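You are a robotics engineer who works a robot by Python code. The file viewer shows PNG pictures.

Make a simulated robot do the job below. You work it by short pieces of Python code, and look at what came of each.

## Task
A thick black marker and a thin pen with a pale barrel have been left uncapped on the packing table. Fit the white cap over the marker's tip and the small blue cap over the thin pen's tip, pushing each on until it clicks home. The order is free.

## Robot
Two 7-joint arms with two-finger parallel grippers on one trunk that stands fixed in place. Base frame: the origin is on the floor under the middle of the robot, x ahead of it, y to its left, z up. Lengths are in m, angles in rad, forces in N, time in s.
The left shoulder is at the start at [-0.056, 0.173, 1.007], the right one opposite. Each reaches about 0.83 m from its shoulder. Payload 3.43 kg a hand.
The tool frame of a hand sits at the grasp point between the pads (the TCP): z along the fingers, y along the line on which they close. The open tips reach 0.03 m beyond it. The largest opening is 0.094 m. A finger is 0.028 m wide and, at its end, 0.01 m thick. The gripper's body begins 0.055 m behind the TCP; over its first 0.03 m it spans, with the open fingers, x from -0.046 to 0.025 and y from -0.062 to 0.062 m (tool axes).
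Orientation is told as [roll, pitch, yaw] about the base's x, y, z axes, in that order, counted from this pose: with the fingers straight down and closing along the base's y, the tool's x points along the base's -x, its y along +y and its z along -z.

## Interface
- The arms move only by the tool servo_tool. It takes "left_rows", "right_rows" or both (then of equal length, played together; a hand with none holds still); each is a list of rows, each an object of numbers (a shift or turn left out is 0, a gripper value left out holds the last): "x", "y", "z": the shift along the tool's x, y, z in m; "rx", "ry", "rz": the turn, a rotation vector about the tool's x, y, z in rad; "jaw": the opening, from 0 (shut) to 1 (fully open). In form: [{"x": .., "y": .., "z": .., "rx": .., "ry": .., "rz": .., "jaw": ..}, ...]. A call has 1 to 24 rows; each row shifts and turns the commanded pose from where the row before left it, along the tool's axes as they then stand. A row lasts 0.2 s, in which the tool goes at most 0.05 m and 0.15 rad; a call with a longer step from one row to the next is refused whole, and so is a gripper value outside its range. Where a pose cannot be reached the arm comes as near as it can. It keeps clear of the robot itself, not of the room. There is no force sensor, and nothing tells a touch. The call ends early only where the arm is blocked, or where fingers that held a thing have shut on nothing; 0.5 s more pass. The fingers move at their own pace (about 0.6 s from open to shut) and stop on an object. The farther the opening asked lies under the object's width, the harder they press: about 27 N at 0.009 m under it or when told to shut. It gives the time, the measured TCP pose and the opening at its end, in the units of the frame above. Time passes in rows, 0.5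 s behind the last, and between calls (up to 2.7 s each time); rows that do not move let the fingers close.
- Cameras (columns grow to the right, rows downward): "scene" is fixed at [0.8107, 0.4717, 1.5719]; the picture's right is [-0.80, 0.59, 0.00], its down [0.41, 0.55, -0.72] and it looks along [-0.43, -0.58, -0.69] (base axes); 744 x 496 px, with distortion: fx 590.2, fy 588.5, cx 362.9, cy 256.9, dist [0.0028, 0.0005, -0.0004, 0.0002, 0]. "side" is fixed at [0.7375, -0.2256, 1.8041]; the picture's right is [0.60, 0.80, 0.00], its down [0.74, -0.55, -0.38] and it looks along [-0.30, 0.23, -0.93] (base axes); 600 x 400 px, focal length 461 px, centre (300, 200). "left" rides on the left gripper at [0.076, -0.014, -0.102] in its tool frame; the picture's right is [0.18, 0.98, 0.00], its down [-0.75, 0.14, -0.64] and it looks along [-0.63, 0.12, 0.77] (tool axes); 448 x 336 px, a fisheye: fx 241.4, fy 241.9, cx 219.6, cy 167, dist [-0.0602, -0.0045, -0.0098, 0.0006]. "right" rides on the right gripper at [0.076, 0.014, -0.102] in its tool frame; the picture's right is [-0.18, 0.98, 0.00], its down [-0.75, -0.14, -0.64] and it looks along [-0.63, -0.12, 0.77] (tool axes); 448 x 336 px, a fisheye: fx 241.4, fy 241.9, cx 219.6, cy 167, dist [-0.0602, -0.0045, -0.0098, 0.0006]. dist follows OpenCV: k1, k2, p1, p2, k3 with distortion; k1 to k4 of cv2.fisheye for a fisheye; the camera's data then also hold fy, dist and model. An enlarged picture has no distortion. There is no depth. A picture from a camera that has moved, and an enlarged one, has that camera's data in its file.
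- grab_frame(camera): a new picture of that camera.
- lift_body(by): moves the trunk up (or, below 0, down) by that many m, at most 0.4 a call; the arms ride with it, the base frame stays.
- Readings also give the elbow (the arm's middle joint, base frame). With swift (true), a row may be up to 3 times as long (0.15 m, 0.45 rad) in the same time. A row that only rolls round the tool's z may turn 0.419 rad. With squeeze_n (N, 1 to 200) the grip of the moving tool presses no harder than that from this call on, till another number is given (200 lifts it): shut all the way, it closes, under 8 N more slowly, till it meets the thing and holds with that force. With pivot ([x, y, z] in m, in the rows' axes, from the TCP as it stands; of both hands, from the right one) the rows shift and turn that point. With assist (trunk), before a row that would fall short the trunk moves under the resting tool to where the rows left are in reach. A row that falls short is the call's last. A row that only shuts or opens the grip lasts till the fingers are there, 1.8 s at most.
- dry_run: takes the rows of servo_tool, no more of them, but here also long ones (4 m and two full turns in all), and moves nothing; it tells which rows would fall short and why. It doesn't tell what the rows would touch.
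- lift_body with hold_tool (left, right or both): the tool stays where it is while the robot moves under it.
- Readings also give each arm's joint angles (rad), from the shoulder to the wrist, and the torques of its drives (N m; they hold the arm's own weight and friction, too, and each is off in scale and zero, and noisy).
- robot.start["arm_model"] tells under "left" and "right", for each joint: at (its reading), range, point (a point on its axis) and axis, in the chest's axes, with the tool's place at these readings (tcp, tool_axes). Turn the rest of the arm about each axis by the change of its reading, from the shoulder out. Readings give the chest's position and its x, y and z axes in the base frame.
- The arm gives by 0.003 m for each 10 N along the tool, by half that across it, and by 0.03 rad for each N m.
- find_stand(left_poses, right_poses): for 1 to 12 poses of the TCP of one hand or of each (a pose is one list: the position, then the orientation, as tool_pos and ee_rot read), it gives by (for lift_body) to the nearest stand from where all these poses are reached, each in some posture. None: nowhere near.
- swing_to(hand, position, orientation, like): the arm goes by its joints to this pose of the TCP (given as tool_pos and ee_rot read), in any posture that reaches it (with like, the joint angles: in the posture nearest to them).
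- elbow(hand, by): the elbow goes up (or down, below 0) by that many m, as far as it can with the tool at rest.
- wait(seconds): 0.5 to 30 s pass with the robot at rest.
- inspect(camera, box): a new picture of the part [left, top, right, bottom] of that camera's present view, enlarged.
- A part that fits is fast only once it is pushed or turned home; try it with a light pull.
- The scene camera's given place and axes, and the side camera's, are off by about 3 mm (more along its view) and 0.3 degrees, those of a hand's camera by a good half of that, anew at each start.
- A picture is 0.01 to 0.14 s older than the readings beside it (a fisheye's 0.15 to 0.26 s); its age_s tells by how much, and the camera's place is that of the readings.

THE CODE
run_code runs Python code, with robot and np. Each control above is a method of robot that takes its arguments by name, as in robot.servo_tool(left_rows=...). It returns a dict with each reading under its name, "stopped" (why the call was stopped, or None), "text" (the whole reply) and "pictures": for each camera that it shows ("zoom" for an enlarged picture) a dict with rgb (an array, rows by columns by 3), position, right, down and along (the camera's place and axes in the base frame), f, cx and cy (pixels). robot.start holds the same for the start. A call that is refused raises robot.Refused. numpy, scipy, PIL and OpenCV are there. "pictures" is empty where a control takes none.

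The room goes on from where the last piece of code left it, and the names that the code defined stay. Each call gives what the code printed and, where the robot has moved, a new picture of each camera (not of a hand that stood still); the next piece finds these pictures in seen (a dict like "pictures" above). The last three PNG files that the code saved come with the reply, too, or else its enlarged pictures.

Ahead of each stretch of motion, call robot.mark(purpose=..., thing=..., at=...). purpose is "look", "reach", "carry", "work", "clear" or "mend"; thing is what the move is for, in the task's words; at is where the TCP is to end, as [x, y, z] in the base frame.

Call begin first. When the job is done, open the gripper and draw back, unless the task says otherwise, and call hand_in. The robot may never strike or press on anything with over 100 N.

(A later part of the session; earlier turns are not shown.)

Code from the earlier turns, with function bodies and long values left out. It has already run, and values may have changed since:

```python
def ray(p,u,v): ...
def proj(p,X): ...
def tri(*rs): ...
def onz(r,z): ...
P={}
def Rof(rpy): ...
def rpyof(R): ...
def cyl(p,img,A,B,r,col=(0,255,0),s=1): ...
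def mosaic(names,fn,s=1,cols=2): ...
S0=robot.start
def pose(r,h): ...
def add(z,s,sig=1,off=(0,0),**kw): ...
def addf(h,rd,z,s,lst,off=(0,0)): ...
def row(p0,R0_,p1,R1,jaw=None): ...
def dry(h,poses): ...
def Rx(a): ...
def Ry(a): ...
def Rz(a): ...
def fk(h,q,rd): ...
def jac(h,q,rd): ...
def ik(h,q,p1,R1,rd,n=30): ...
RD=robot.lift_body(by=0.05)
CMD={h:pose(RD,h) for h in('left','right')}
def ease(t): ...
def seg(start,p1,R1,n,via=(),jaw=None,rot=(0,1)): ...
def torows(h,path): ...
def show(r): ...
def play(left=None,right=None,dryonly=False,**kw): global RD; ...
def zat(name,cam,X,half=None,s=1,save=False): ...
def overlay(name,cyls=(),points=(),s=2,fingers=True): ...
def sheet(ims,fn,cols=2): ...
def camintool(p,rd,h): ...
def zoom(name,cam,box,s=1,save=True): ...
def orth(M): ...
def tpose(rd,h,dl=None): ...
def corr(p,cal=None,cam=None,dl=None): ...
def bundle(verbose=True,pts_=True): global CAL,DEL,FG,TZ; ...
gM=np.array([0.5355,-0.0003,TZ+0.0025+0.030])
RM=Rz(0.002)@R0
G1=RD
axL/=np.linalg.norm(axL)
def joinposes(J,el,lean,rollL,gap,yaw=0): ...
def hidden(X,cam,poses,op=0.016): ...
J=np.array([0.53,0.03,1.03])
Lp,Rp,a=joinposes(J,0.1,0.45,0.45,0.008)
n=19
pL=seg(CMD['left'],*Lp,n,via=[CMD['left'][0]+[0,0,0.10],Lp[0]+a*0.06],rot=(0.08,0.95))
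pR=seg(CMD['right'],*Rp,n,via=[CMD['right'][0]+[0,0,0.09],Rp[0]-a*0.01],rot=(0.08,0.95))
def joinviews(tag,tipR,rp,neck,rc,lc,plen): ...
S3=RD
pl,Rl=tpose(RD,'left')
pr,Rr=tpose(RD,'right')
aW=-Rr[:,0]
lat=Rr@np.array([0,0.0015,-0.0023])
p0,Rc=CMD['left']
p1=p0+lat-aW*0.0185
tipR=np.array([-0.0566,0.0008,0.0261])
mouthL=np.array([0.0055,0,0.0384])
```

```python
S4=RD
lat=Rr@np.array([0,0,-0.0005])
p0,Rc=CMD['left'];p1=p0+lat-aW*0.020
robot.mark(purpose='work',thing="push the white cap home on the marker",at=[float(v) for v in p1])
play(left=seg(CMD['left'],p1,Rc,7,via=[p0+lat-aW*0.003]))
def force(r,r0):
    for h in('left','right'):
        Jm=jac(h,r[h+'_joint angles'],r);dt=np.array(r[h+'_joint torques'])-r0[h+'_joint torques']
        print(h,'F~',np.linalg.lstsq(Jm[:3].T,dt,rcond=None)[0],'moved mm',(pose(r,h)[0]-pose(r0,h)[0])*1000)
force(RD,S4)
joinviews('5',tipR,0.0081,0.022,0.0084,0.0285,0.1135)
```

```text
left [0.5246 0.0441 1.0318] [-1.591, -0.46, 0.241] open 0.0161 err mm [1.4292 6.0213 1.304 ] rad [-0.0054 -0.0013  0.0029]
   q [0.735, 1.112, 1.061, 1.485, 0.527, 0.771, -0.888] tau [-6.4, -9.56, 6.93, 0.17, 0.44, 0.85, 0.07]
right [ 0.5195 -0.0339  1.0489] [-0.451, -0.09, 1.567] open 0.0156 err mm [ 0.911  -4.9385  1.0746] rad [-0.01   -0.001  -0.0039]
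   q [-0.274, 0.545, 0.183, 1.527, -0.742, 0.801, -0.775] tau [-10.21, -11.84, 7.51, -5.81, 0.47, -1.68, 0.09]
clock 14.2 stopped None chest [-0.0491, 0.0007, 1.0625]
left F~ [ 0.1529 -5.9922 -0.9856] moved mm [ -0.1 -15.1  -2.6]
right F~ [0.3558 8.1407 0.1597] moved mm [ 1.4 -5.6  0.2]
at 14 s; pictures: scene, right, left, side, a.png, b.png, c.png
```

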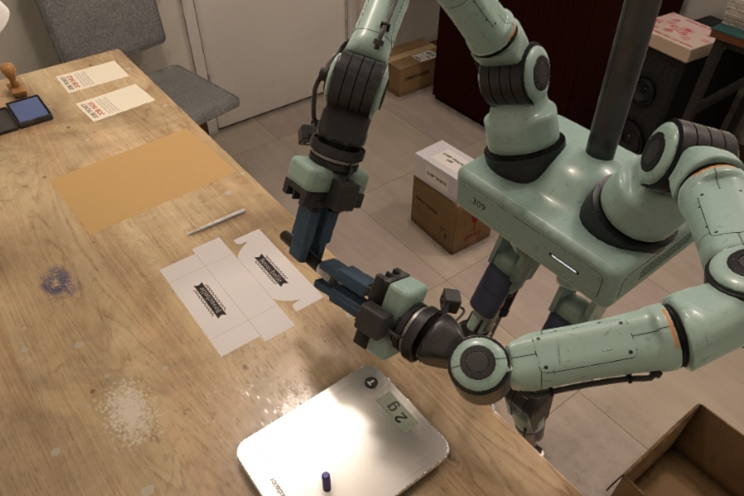

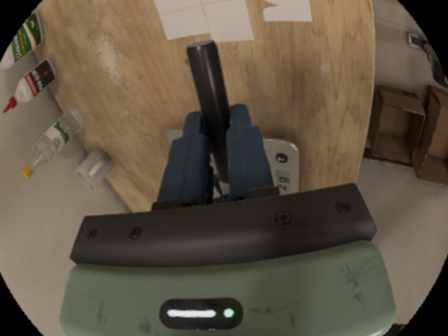

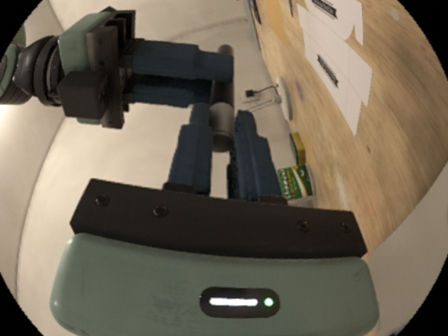

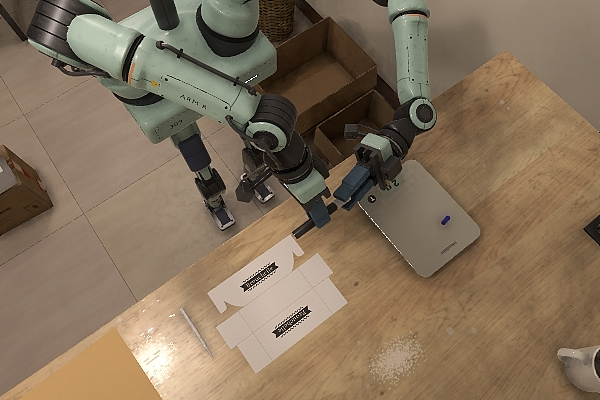

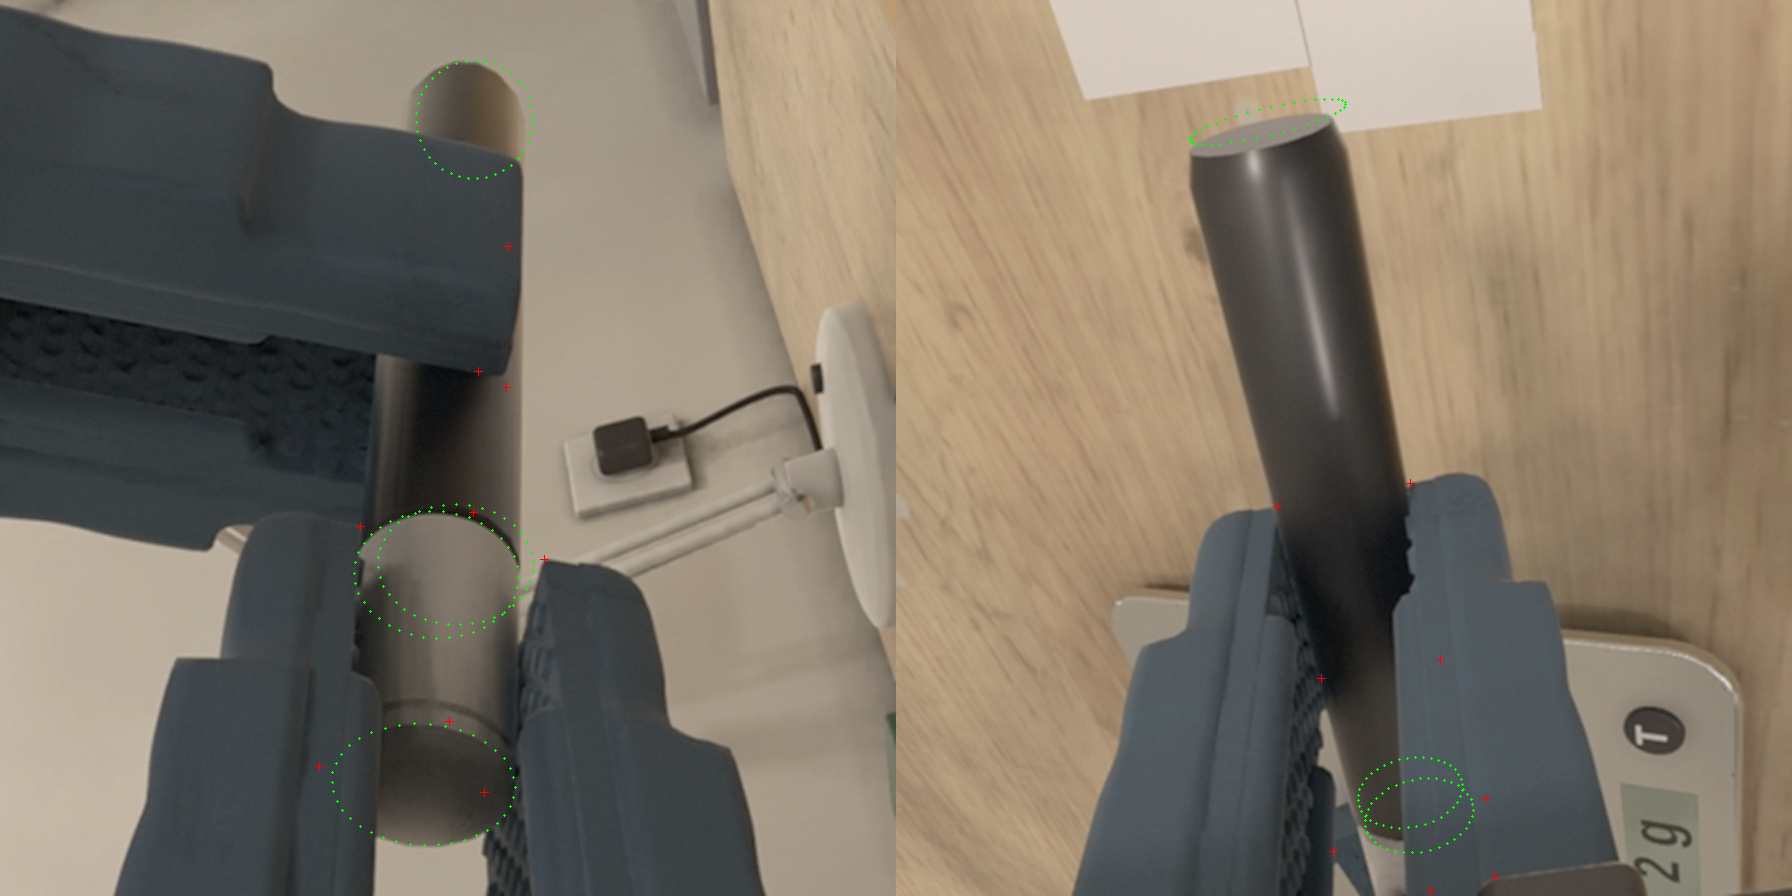

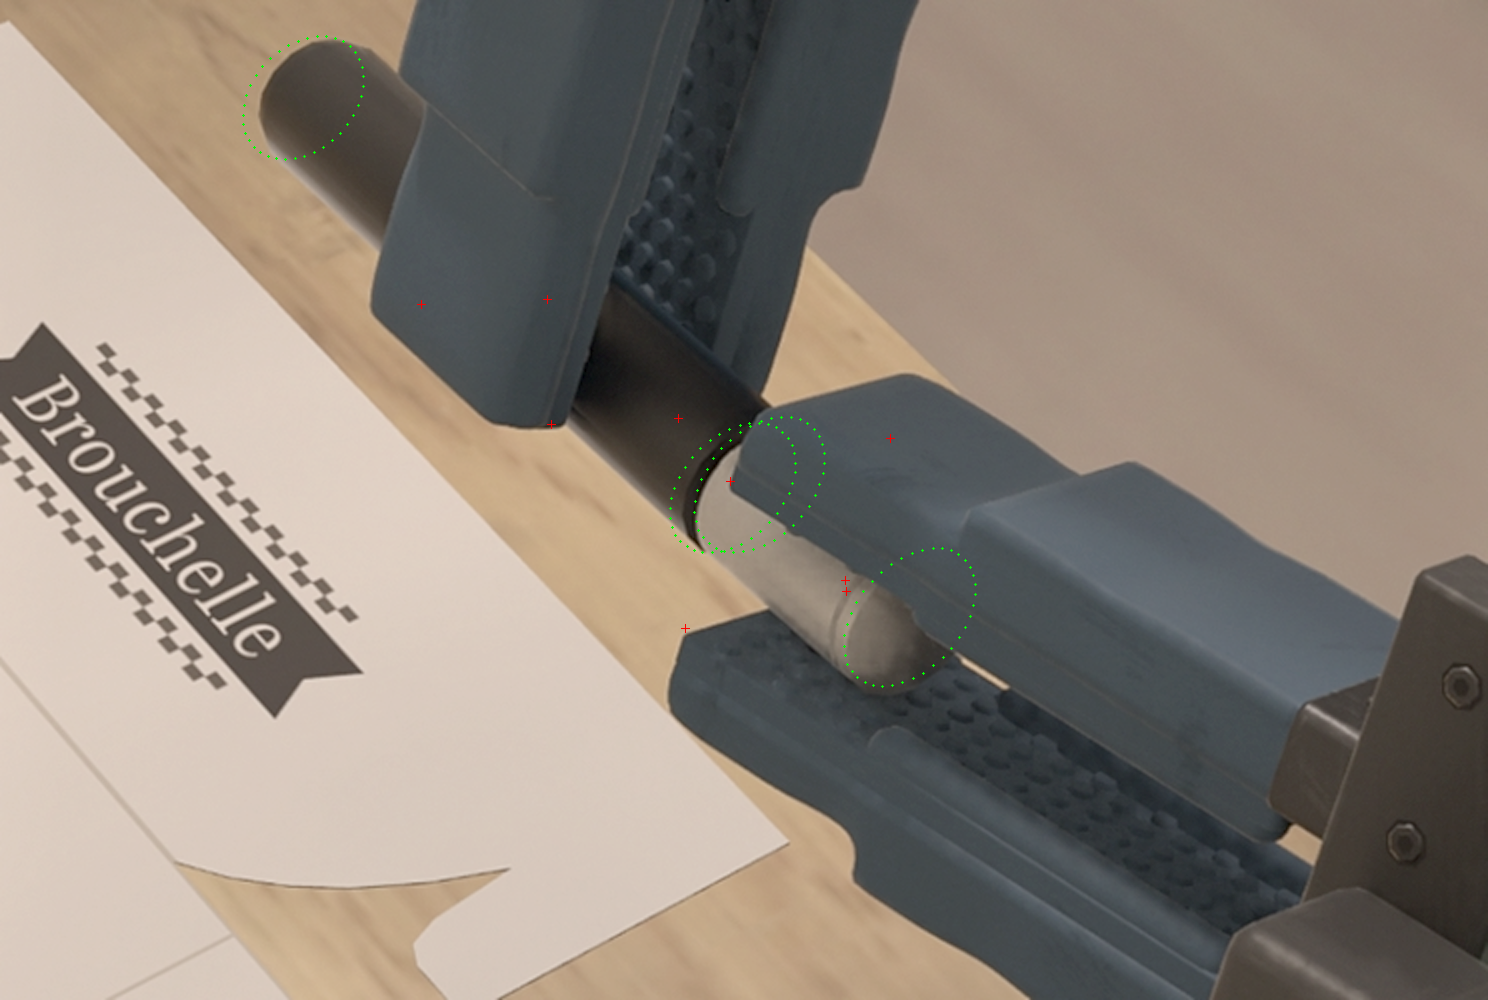

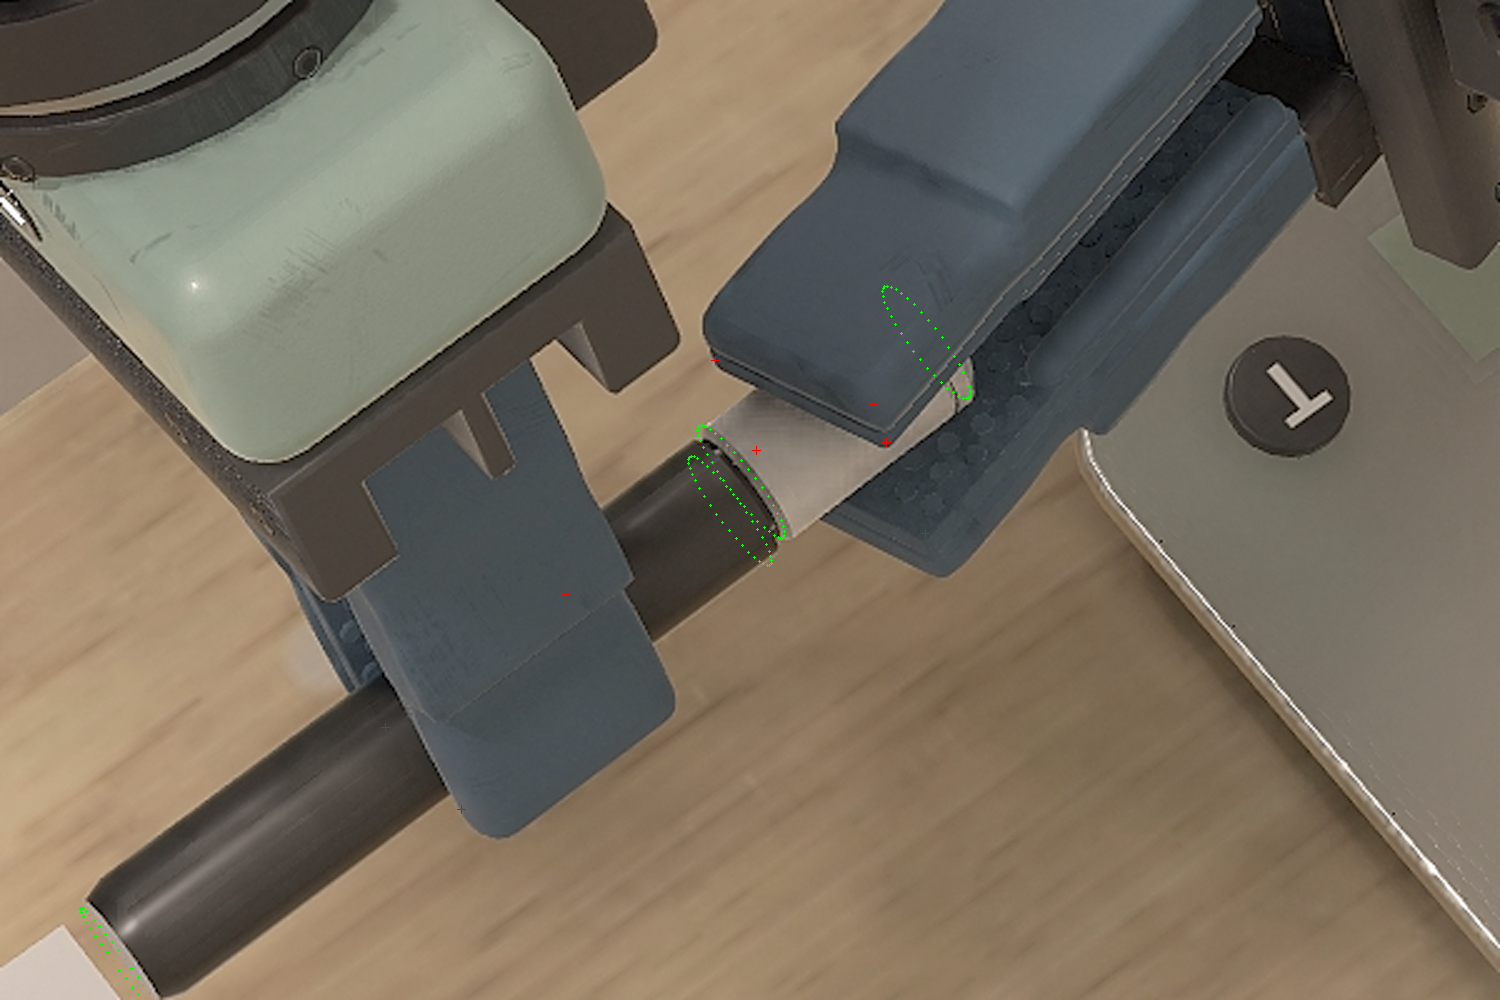

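```python
S5=RD
lat=Rr@np.array([0,-0.0003,0.0015])
p0,Rc=CMD['left'];p1=p0+lat-aW*0.010
play(left=seg(CMD['left'],p1,Rc,5))
force(RD,S4)
joinviews('6',tipR,0.0081,0.022,0.0084,0.0285,0.1135)
sheet([overlay('l6',fingers=False),overlay('r6',fingers=False)],'a.png');sheet([overlay('sc6',fingers=False)],'b.png');sheet([overlay('si6',fingers=False,s=2.5)],'c.png')
```

```text
left [0.5281 0.0377 1.0294] [-1.594, -0.459, 0.242] open 0.0161 err mm [3.9593 9.4438 1.1216] rad [-0.0082 -0.0009  0.0025]
   q [0.723, 1.124, 1.059, 1.478, 0.527, 0.763, -0.894] tau [-8.13, -8.5, 7.12, 2.68, 0.22, 0.53, -0.02]
right [ 0.5206 -0.0382  1.0472] [-0.454, -0.079, 1.562] open 0.0156 err mm [ 2.011  -9.2385 -0.6254] rad [-0.021  -0.0039 -0.0092]
   q [-0.274, 0.545, 0.176, 1.527, -0.749, 0.806, -0.775] tau [-14.04, -11.55, 11.74, -5.8, 1.43, -2.73, 0.06]
clock 15.5 stopped None chest [-0.049, 0.0007, 1.0625]
left F~ [-2.1158 -9.8808 -2.1106] moved mm [  3.4 -21.5  -5. ]
right F~ [-1.096  15.39    2.2903] moved mm [ 2.5 -9.9 -1.5]
at 16 s; pictures: scene, right, left, side, a.png, b.png, c.png
```

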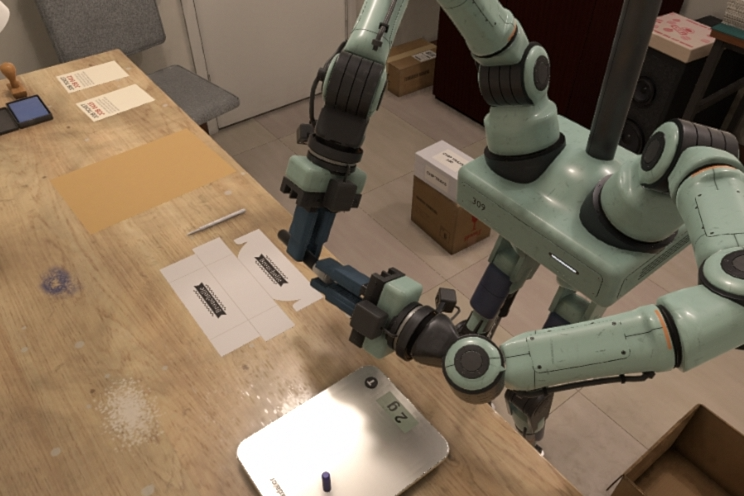

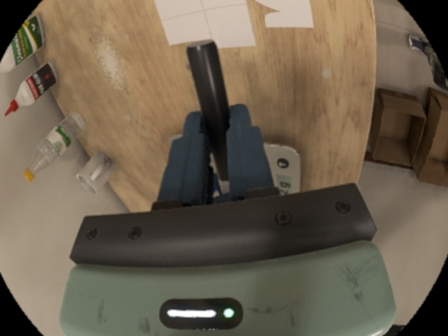

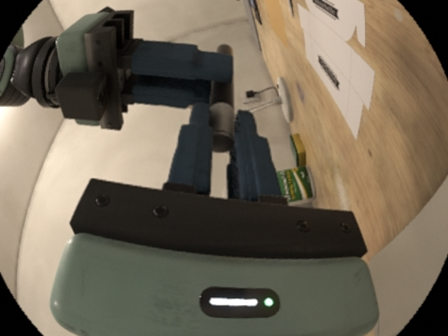

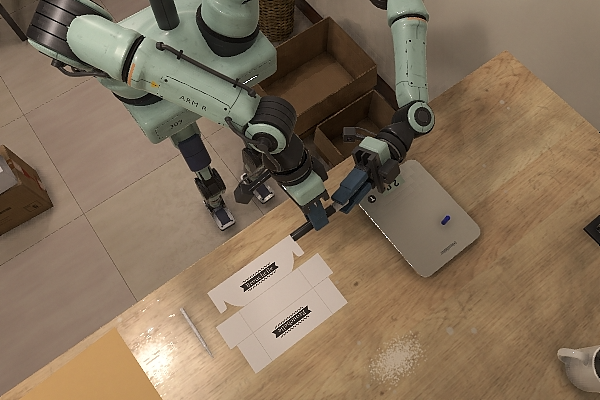

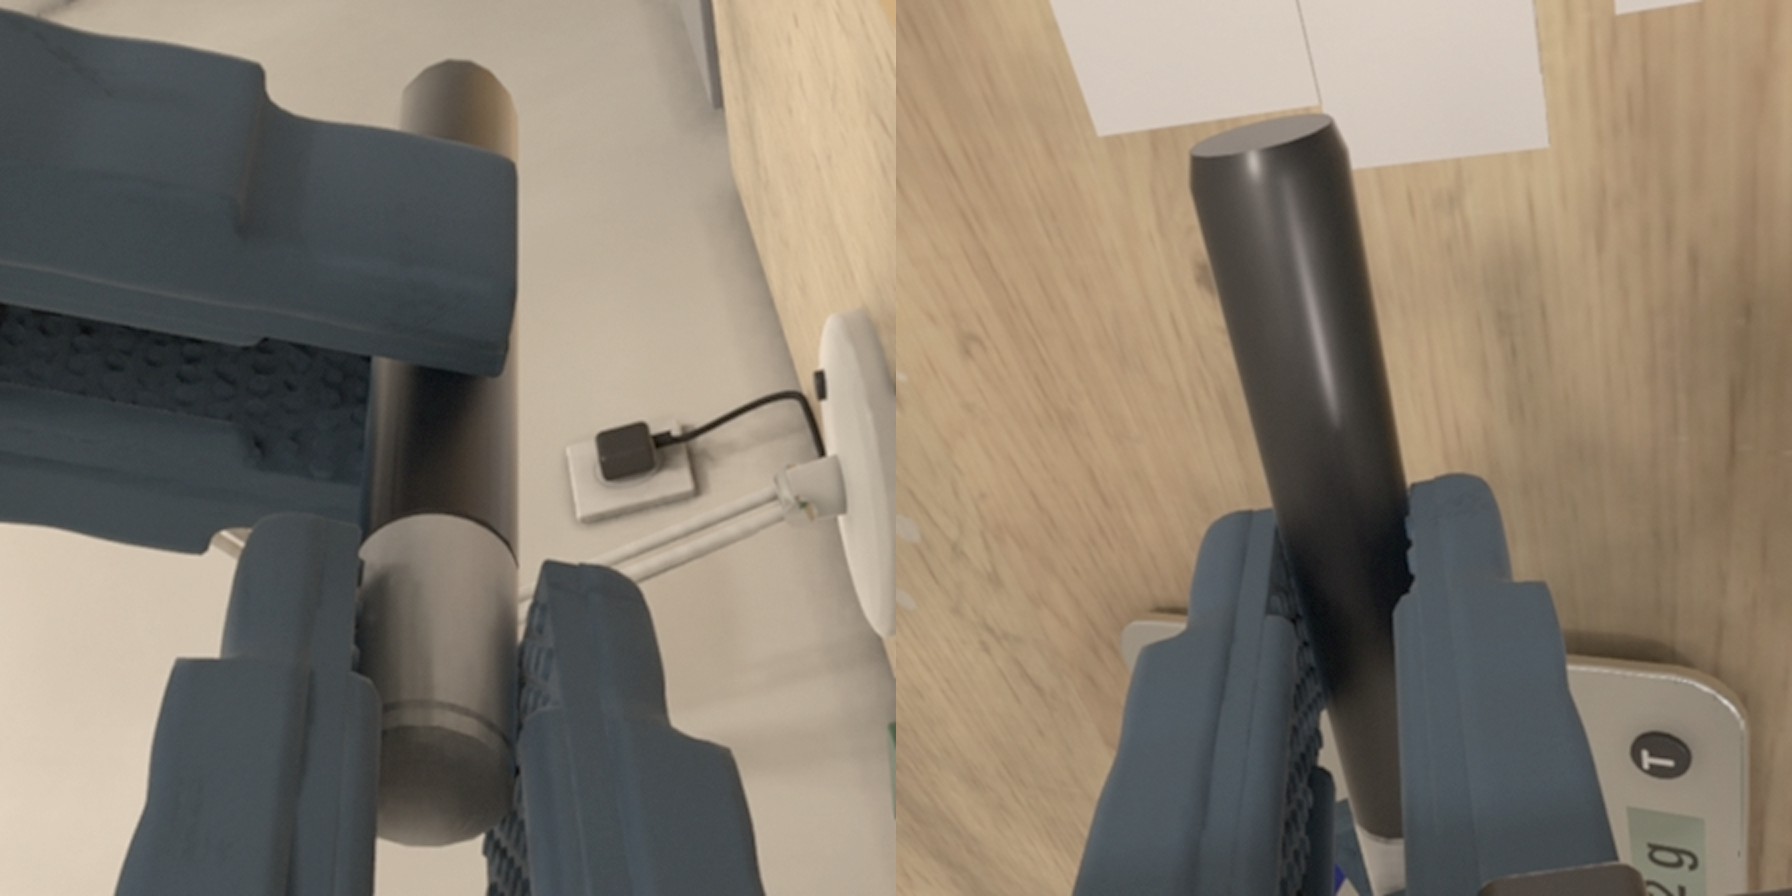

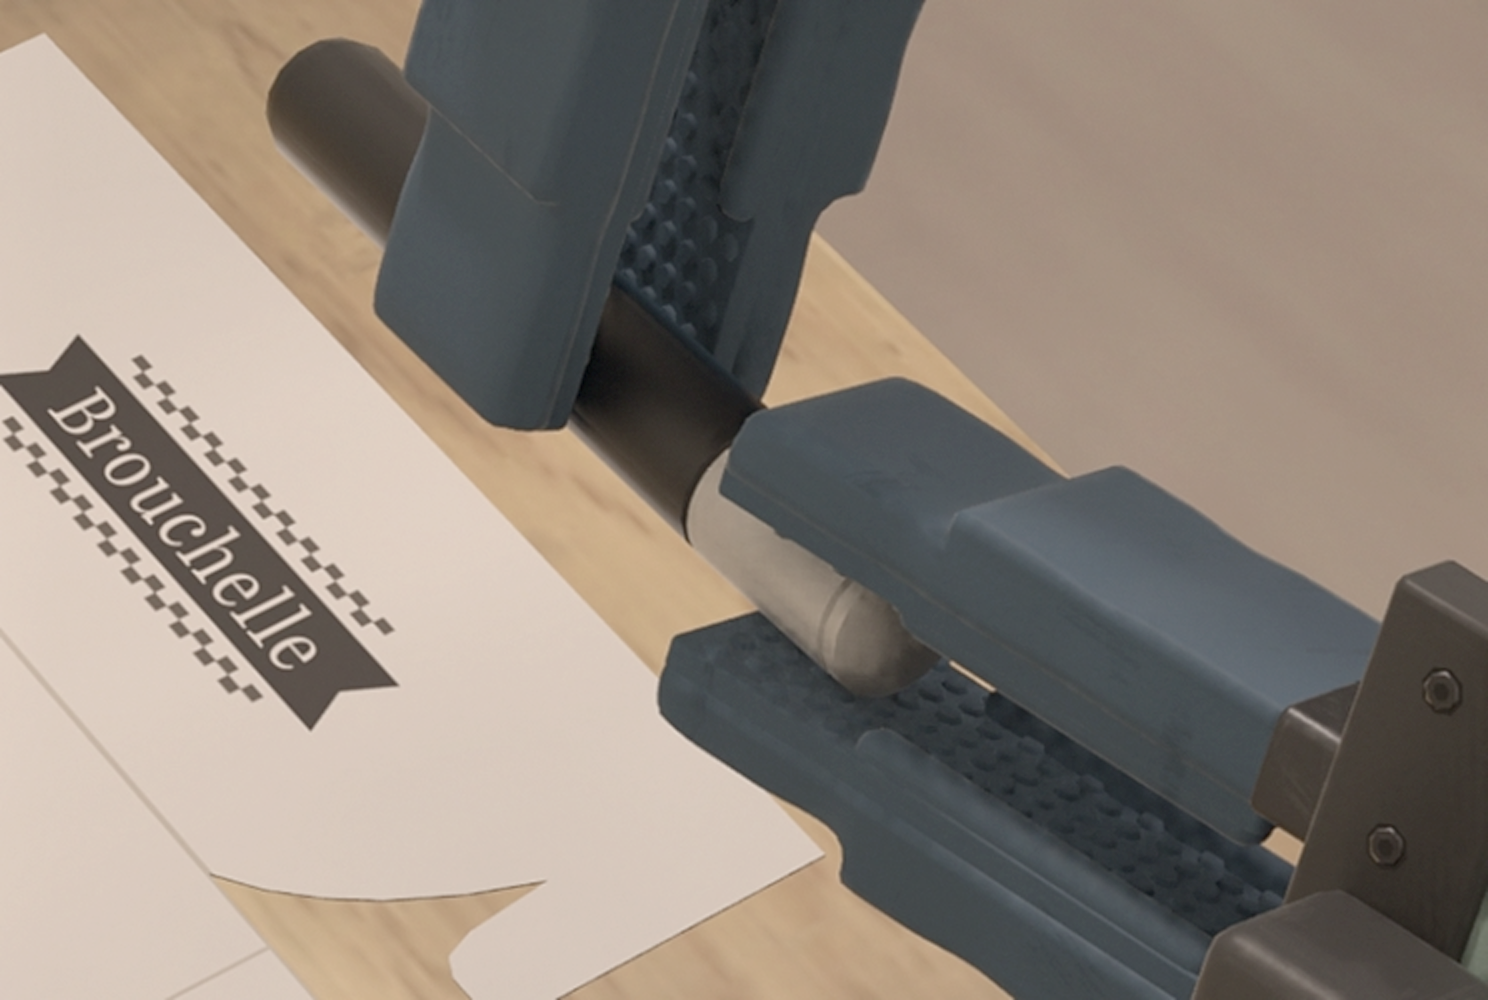

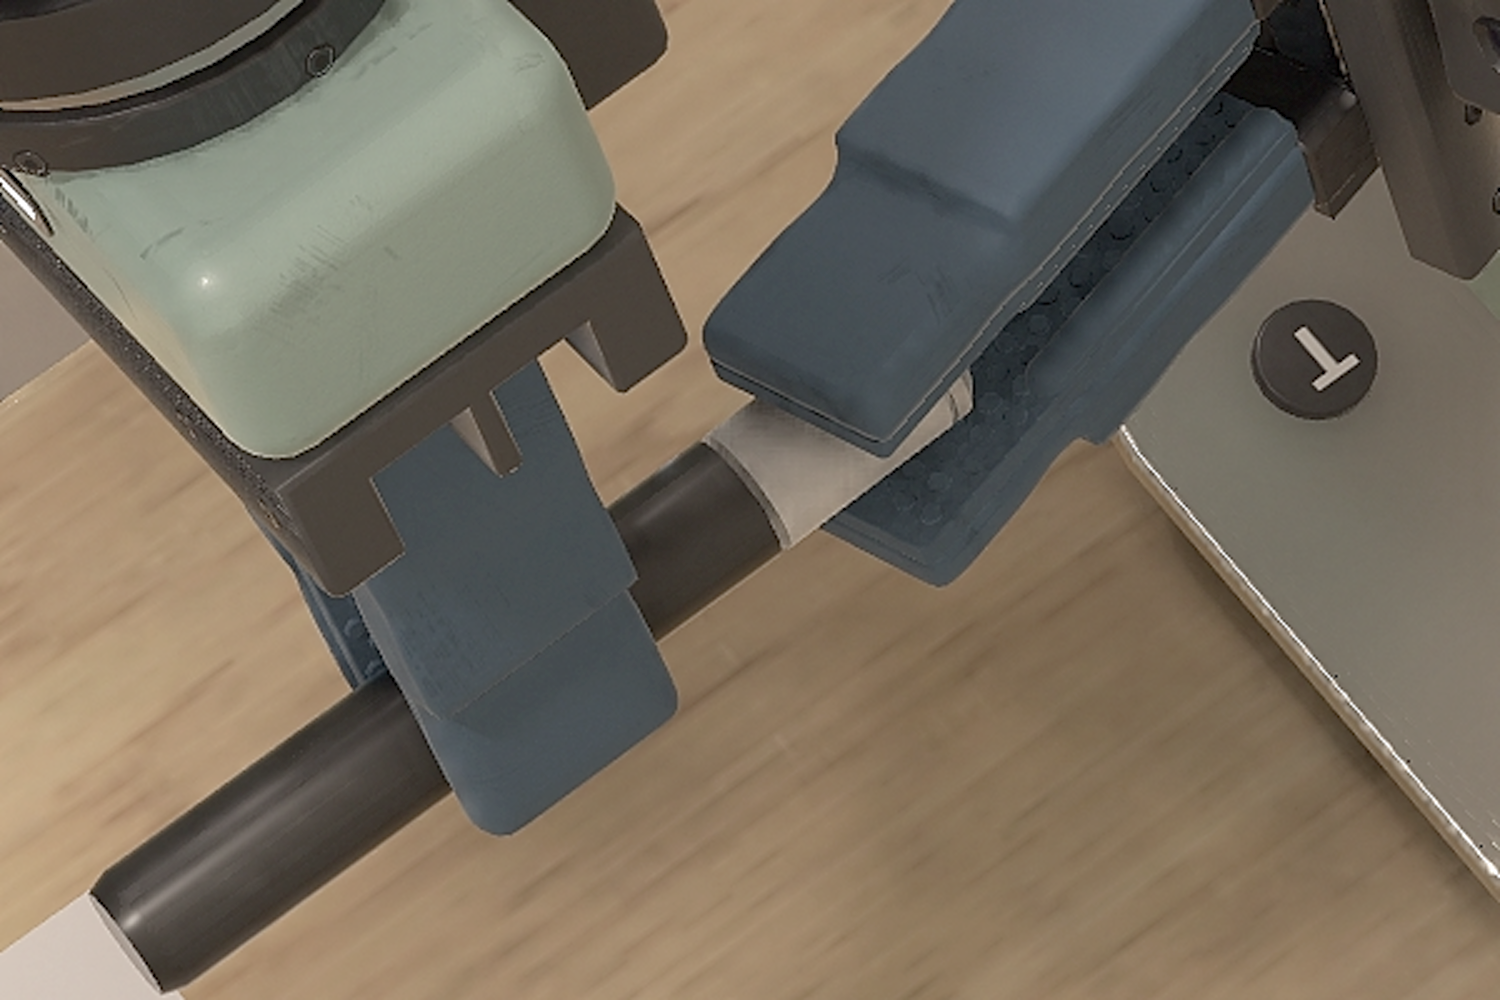

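```python
S6=RD
def plain(tag):
    sheet([overlay('l'+tag,fingers=False),overlay('r'+tag,fingers=False)],'a.png');sheet([overlay('sc'+tag,fingers=False)],'b.png');sheet([overlay('si'+tag,fingers=False,s=2.5)],'c.png')
lat=Rr@np.array([0,0.0003,-0.0012])
p0,Rc=CMD['left'];p1=p0+lat+aW*0.022
robot.mark(purpose='work',thing="light pull on the white cap",at=[float(v) for v in p1])
play(left=seg(CMD['left'],p1,Rc,5))
force(RD,S4)
joinviews('7',tipR,0.0081,0.022,0.0084,0.0285,0.1135);plain('7')
```

```text
left [0.5245 0.0493 1.0317] [-1.592, -0.457, 0.237] open 0.0161 err mm [ 1.2474 -0.7452  0.2622] rad [-0.007   0.0014 -0.0016]
   q [0.744, 1.105, 1.059, 1.48, 0.524, 0.791, -0.883] tau [-2.43, -10.89, 5.56, -2.76, 0.46, 0.66, 0.09]
right [ 0.5176 -0.026   1.0483] [-0.454, -0.098, 1.577] open 0.0156 err mm [-0.989   2.9615  0.4746] rad [-0.002  -0.004   0.0058]
   q [-0.281, 0.548, 0.188, 1.527, -0.738, 0.798, -0.775] tau [-4.21, -14.06, 2.51, -7.1, -0.79, -0.26, 0.12]
clock 16.9 stopped None chest [-0.0491, 0.0007, 1.0625]
left F~ [ 1.2461  1.9478 -1.2795] moved mm [-0.2 -9.9 -2.7]
right F~ [ 2.5696 -2.9205  0.3391] moved mm [-0.5  2.3 -0.4]
at 17 s; pictures: scene, right, left, side, a.png, b.png, c.png
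```

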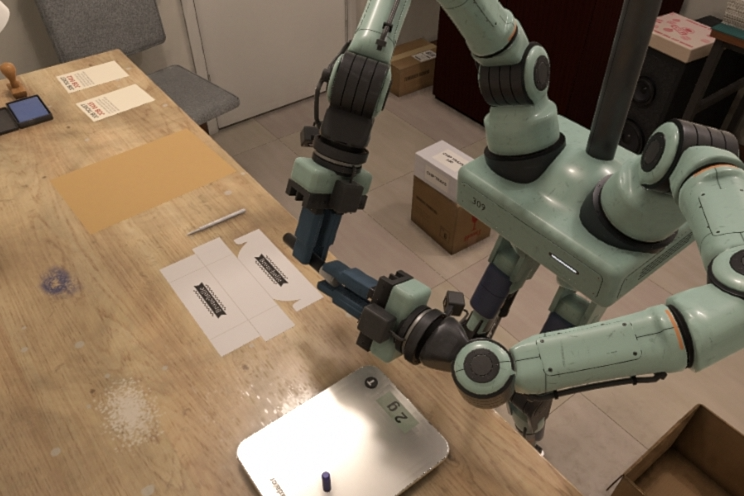

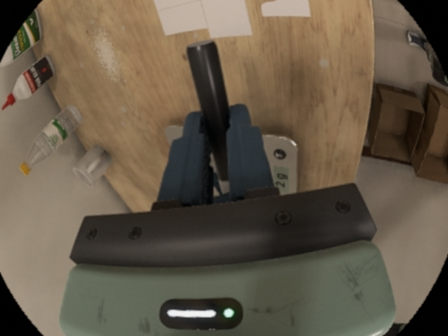

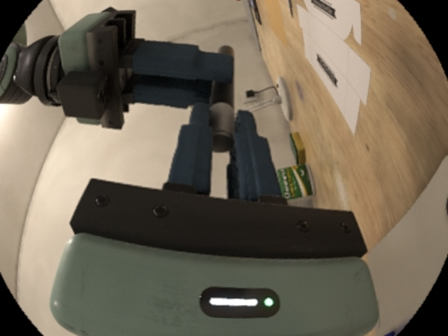

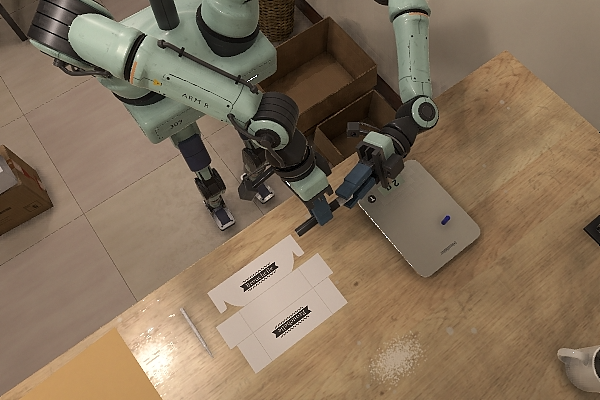

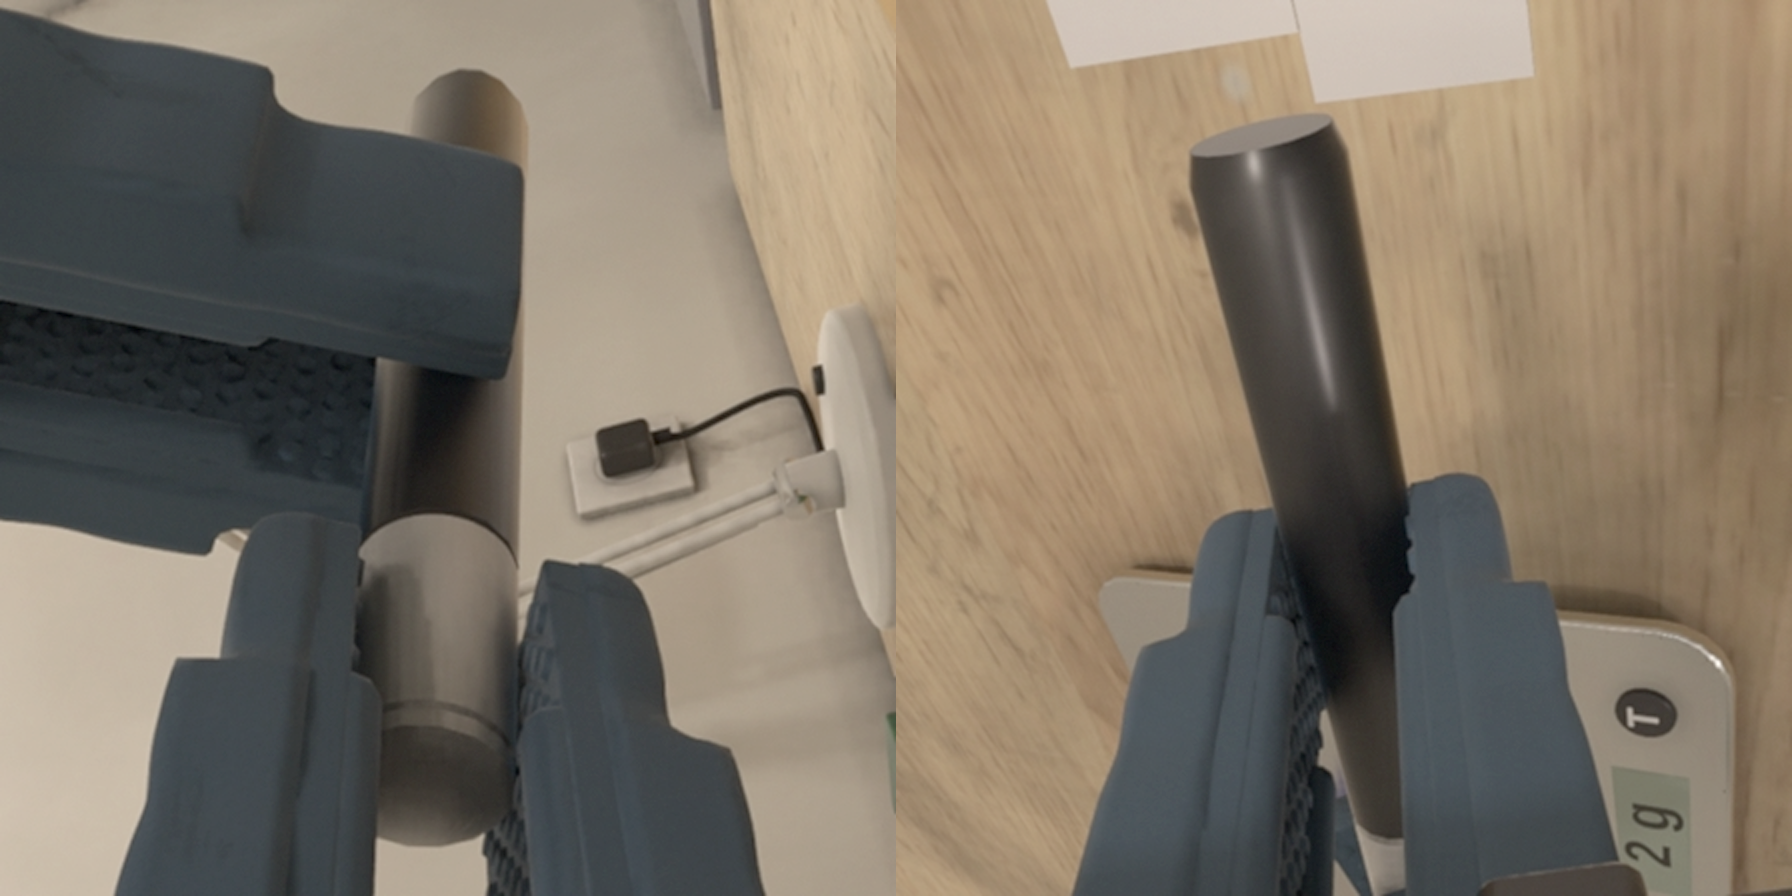

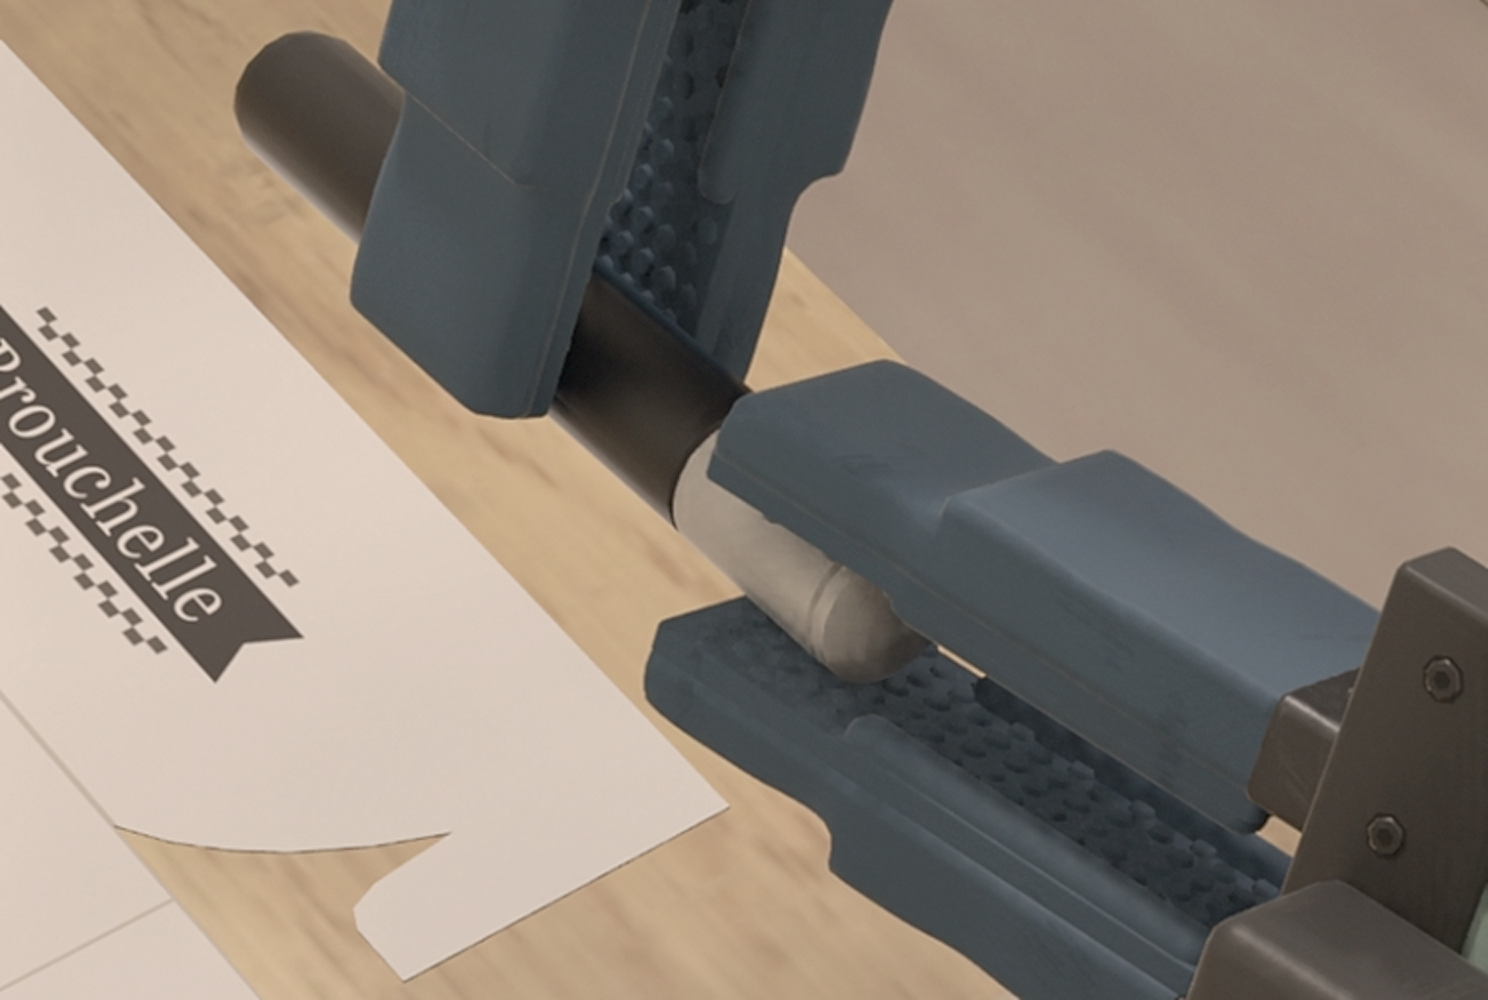

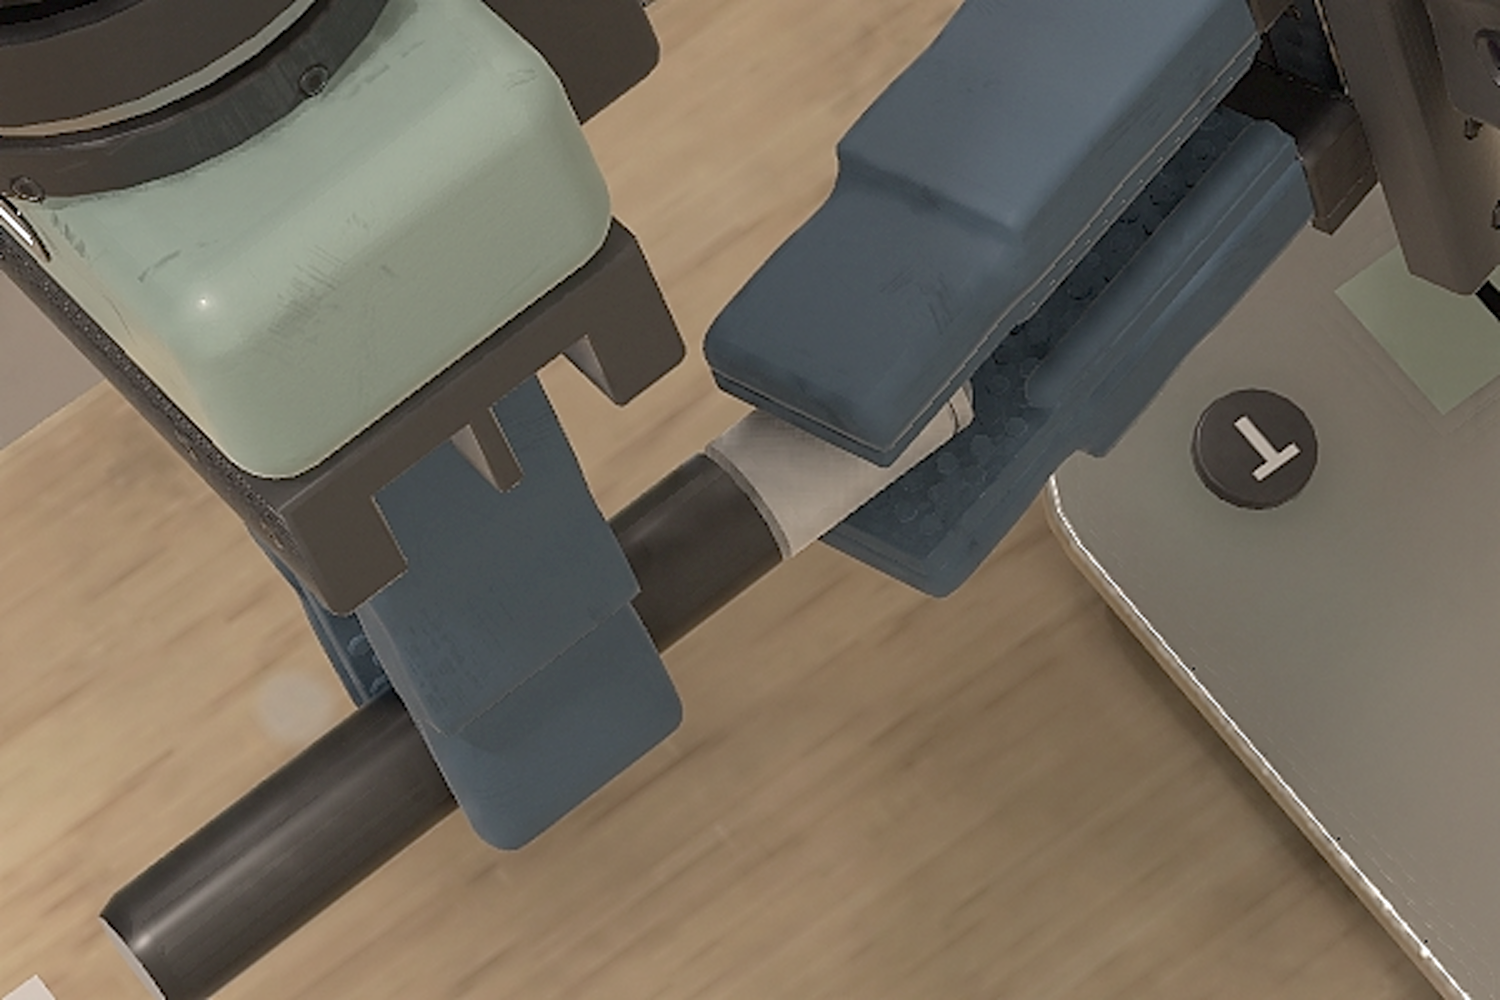

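```python
THB=0.42;RLB=Rof([0,-THB,0]);gB=P['btop']+[0,0,-0.011]-RLB[:,2]*0.020;hB=gB+[-0.004,0,0.033]
print(gB,ik('left',RD['left_joint angles'],hB,RLB,RD))
p0,Rc=CMD['left'];p1=p0+aW*0.03
robot.mark(purpose='clear',thing="let go of the white cap",at=[float(v) for v in p1])
play(left=[(p0,Rc,0.4)]+seg(CMD['left'],p1,Rc,2))
n=18
dM=gM+[0,0.001,0.0002]
pL=seg(CMD['left'],hB,RLB,n,via=[p1+aW*0.08,hB+[-0.02,0,0.06]],rot=(0.05,0.95))
pR=seg(CMD['right'],dM+[0,0,0.004],RM,n-2,via=[dM+[0,-0.005,0.07]],rot=(0.05,0.95))+[(dM+[0,0,0.0013],RM,None),(dM,RM,None)]
play(left=pL,right=pR,dryonly=True)
```

```text
[0.6511 0.1993 0.9391] (array([-0.0801,  0.9134, -0.0908,  0.8768, -0.3347,  0.8824,  0.1057]), np.float64(2.594965302929678e-16), array([0.2679, 0.2143, 1.206 ]), array([0.5636, 0.1994, 1.1593]))
left [0.527  0.0837 1.0353] [-1.592, -0.459, 0.235] open 0.0384 err mm [3.8723 3.808  0.8373] rad [-0.0065 -0.0005 -0.0036]
   q [0.785, 1.084, 1.049, 1.44, 0.511, 0.876, -0.86] tau [-3.55, -10.59, 6.48, -2.21, 0.71, 0.71, 0.06]
right [ 0.518  -0.0293  1.0491] [-0.454, -0.1, 1.576] open 0.0156 err mm [-0.589  -0.3385  1.2746] rad [ 0.     -0.004   0.0048]
   q [-0.276, 0.546, 0.188, 1.527, -0.737, 0.796, -0.778] tau [-5.68, -12.88, 4.24, -5.94, -0.3, -0.53, 0.04]
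clock 18.3 stopped None chest [-0.049, 0.0006, 1.0625]
DRY every row is in reach 0.015623888339768539 0.14917691908232197
at 18 s; pictures: scene, left, side
```

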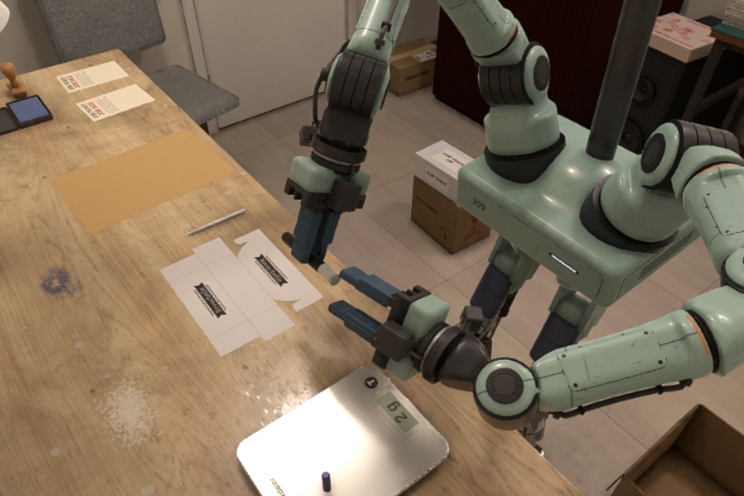

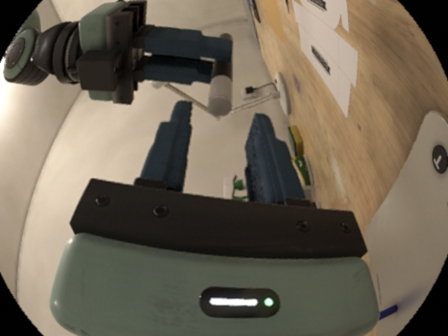

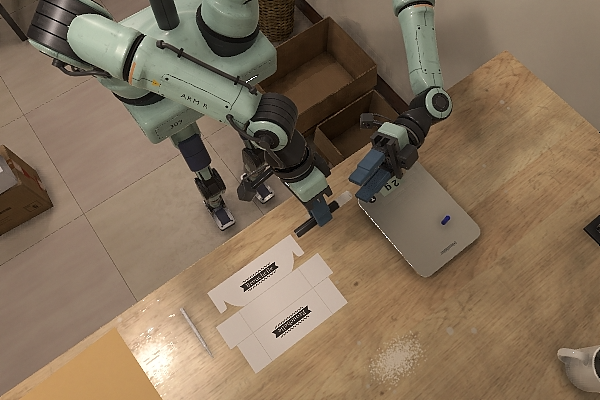

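```python
CMD['left']=(pose(RD,'left')[0],CMD['left'][1])
n=19
pL=seg(CMD['left'],hB,RLB,n,via=[CMD['left'][0]+aW*0.08,hB+[-0.02,0,0.06]],rot=(0.05,0.95))
pR=seg(CMD['right'],dM+[0,0,0.004],RM,n-2,via=[dM+[0,-0.005,0.07]],rot=(0.05,0.95))+[(dM+[0,0,0.0013],RM,None),(dM,RM,None)]
print([round(min((p+R@[x,0,0.026])[2] for x in(-0.064,0.057))-0.0084,4) for p,R,_ in pR])
print([round(min((p+R@[x,y,0.03])[2] for x in(-0.014,0.014) for y in(-0.03,0.03)),4) for p,R,_ in pL])
robot.mark(purpose='carry',thing="the capped marker back to the table (the left hand heads for the blue cap)",at=[float(v) for v in dM])
play(left=pL,right=pR)
force(RD,G1)
zat('l8','left',P['btop'],60);zat('r8','right',[0.52,-0.01,0.89],75);zat('sc8','scene',P['btop']);zat('si8','side',P['btop']);zat('sc8m','scene',[0.55,0,0.9]);zat('l8m','left',[0.56,0,0.89],50)
cy=[(P['btop'],[*P['btop'][:2],0.8975],0.0048),(P['mback'],P['mshoulder'],0.0078)]
sheet([overlay(n,cy,[P['card1'],P['card2'],P['card3']]) for n in('l8','r8')],'a.png')
sheet([overlay(n,cy,s=1.2) for n in('sc8','si8','sc8m','l8m')],'b.png')
```

```text
[np.float64(1.0073), np.float64(1.002), np.float64(0.9951), np.float64(0.9869), np.float64(0.9776), np.float64(0.9677), np.float64(0.9574), np.float64(0.947), np.float64(0.9368), np.float64(0.9271), np.float64(0.9179), np.float64(0.9094), np.float64(0.9018), np.float64(0.8951), np.float64(0.8896), np.float64(0.8852), np.float64(0.8819), np.float64(0.8792), np.float64(0.8779)]
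[np.float64(1.003), np.float64(1.0025), np.float64(1.0016), np.float64(1.0003), np.float64(0.9987), np.float64(0.9966), np.float64(0.9942), np.float64(0.9914), np.float64(0.9882), np.float64(0.9846), np.float64(0.9806), np.float64(0.9761), np.float64(0.971), np.float64(0.9655), np.float64(0.9596), np.float64(0.9535), np.float64(0.9479), np.float64(0.943), np.float64(0.939)]
left [0.6458 0.1971 0.9698] [-0.004, -0.423, 0.0] open 0.0384 err mm [-1.3343 -2.2296 -2.2769] rad [-0.0036 -0.003  -0.0016]
   q [-0.045, 0.911, -0.005, 0.881, -0.419, 0.89, 0.145] tau [-4.54, -12.31, 2.01, -7.02, -0.03, -0.4, 0.0]
right [ 0.534  -0.0013  0.9149] [-0.004, -0.006, 0.009] open 0.0156 err mm [-1.5    -2.      2.5632] rad [-0.004 -0.006  0.007]
   q [-0.37, 1.065, -0.058, 0.944, -0.332, 1.203, 0.45] tau [-6.92, -16.47, 2.64, -6.07, -0.07, 0.01, 0.01]
clock 22.7 stopped None chest [-0.0491, 0.0007, 1.0625]
left F~ [ 2.7755  0.1828 -0.3744] moved mm [50.5 46.8 33.4]
right F~ [ 0.7758  0.0687 -0.5687] moved mm [-2.3  0.6  1.1]
at 23 s; pictures: scene, right, left, side, a.png, b.png
```

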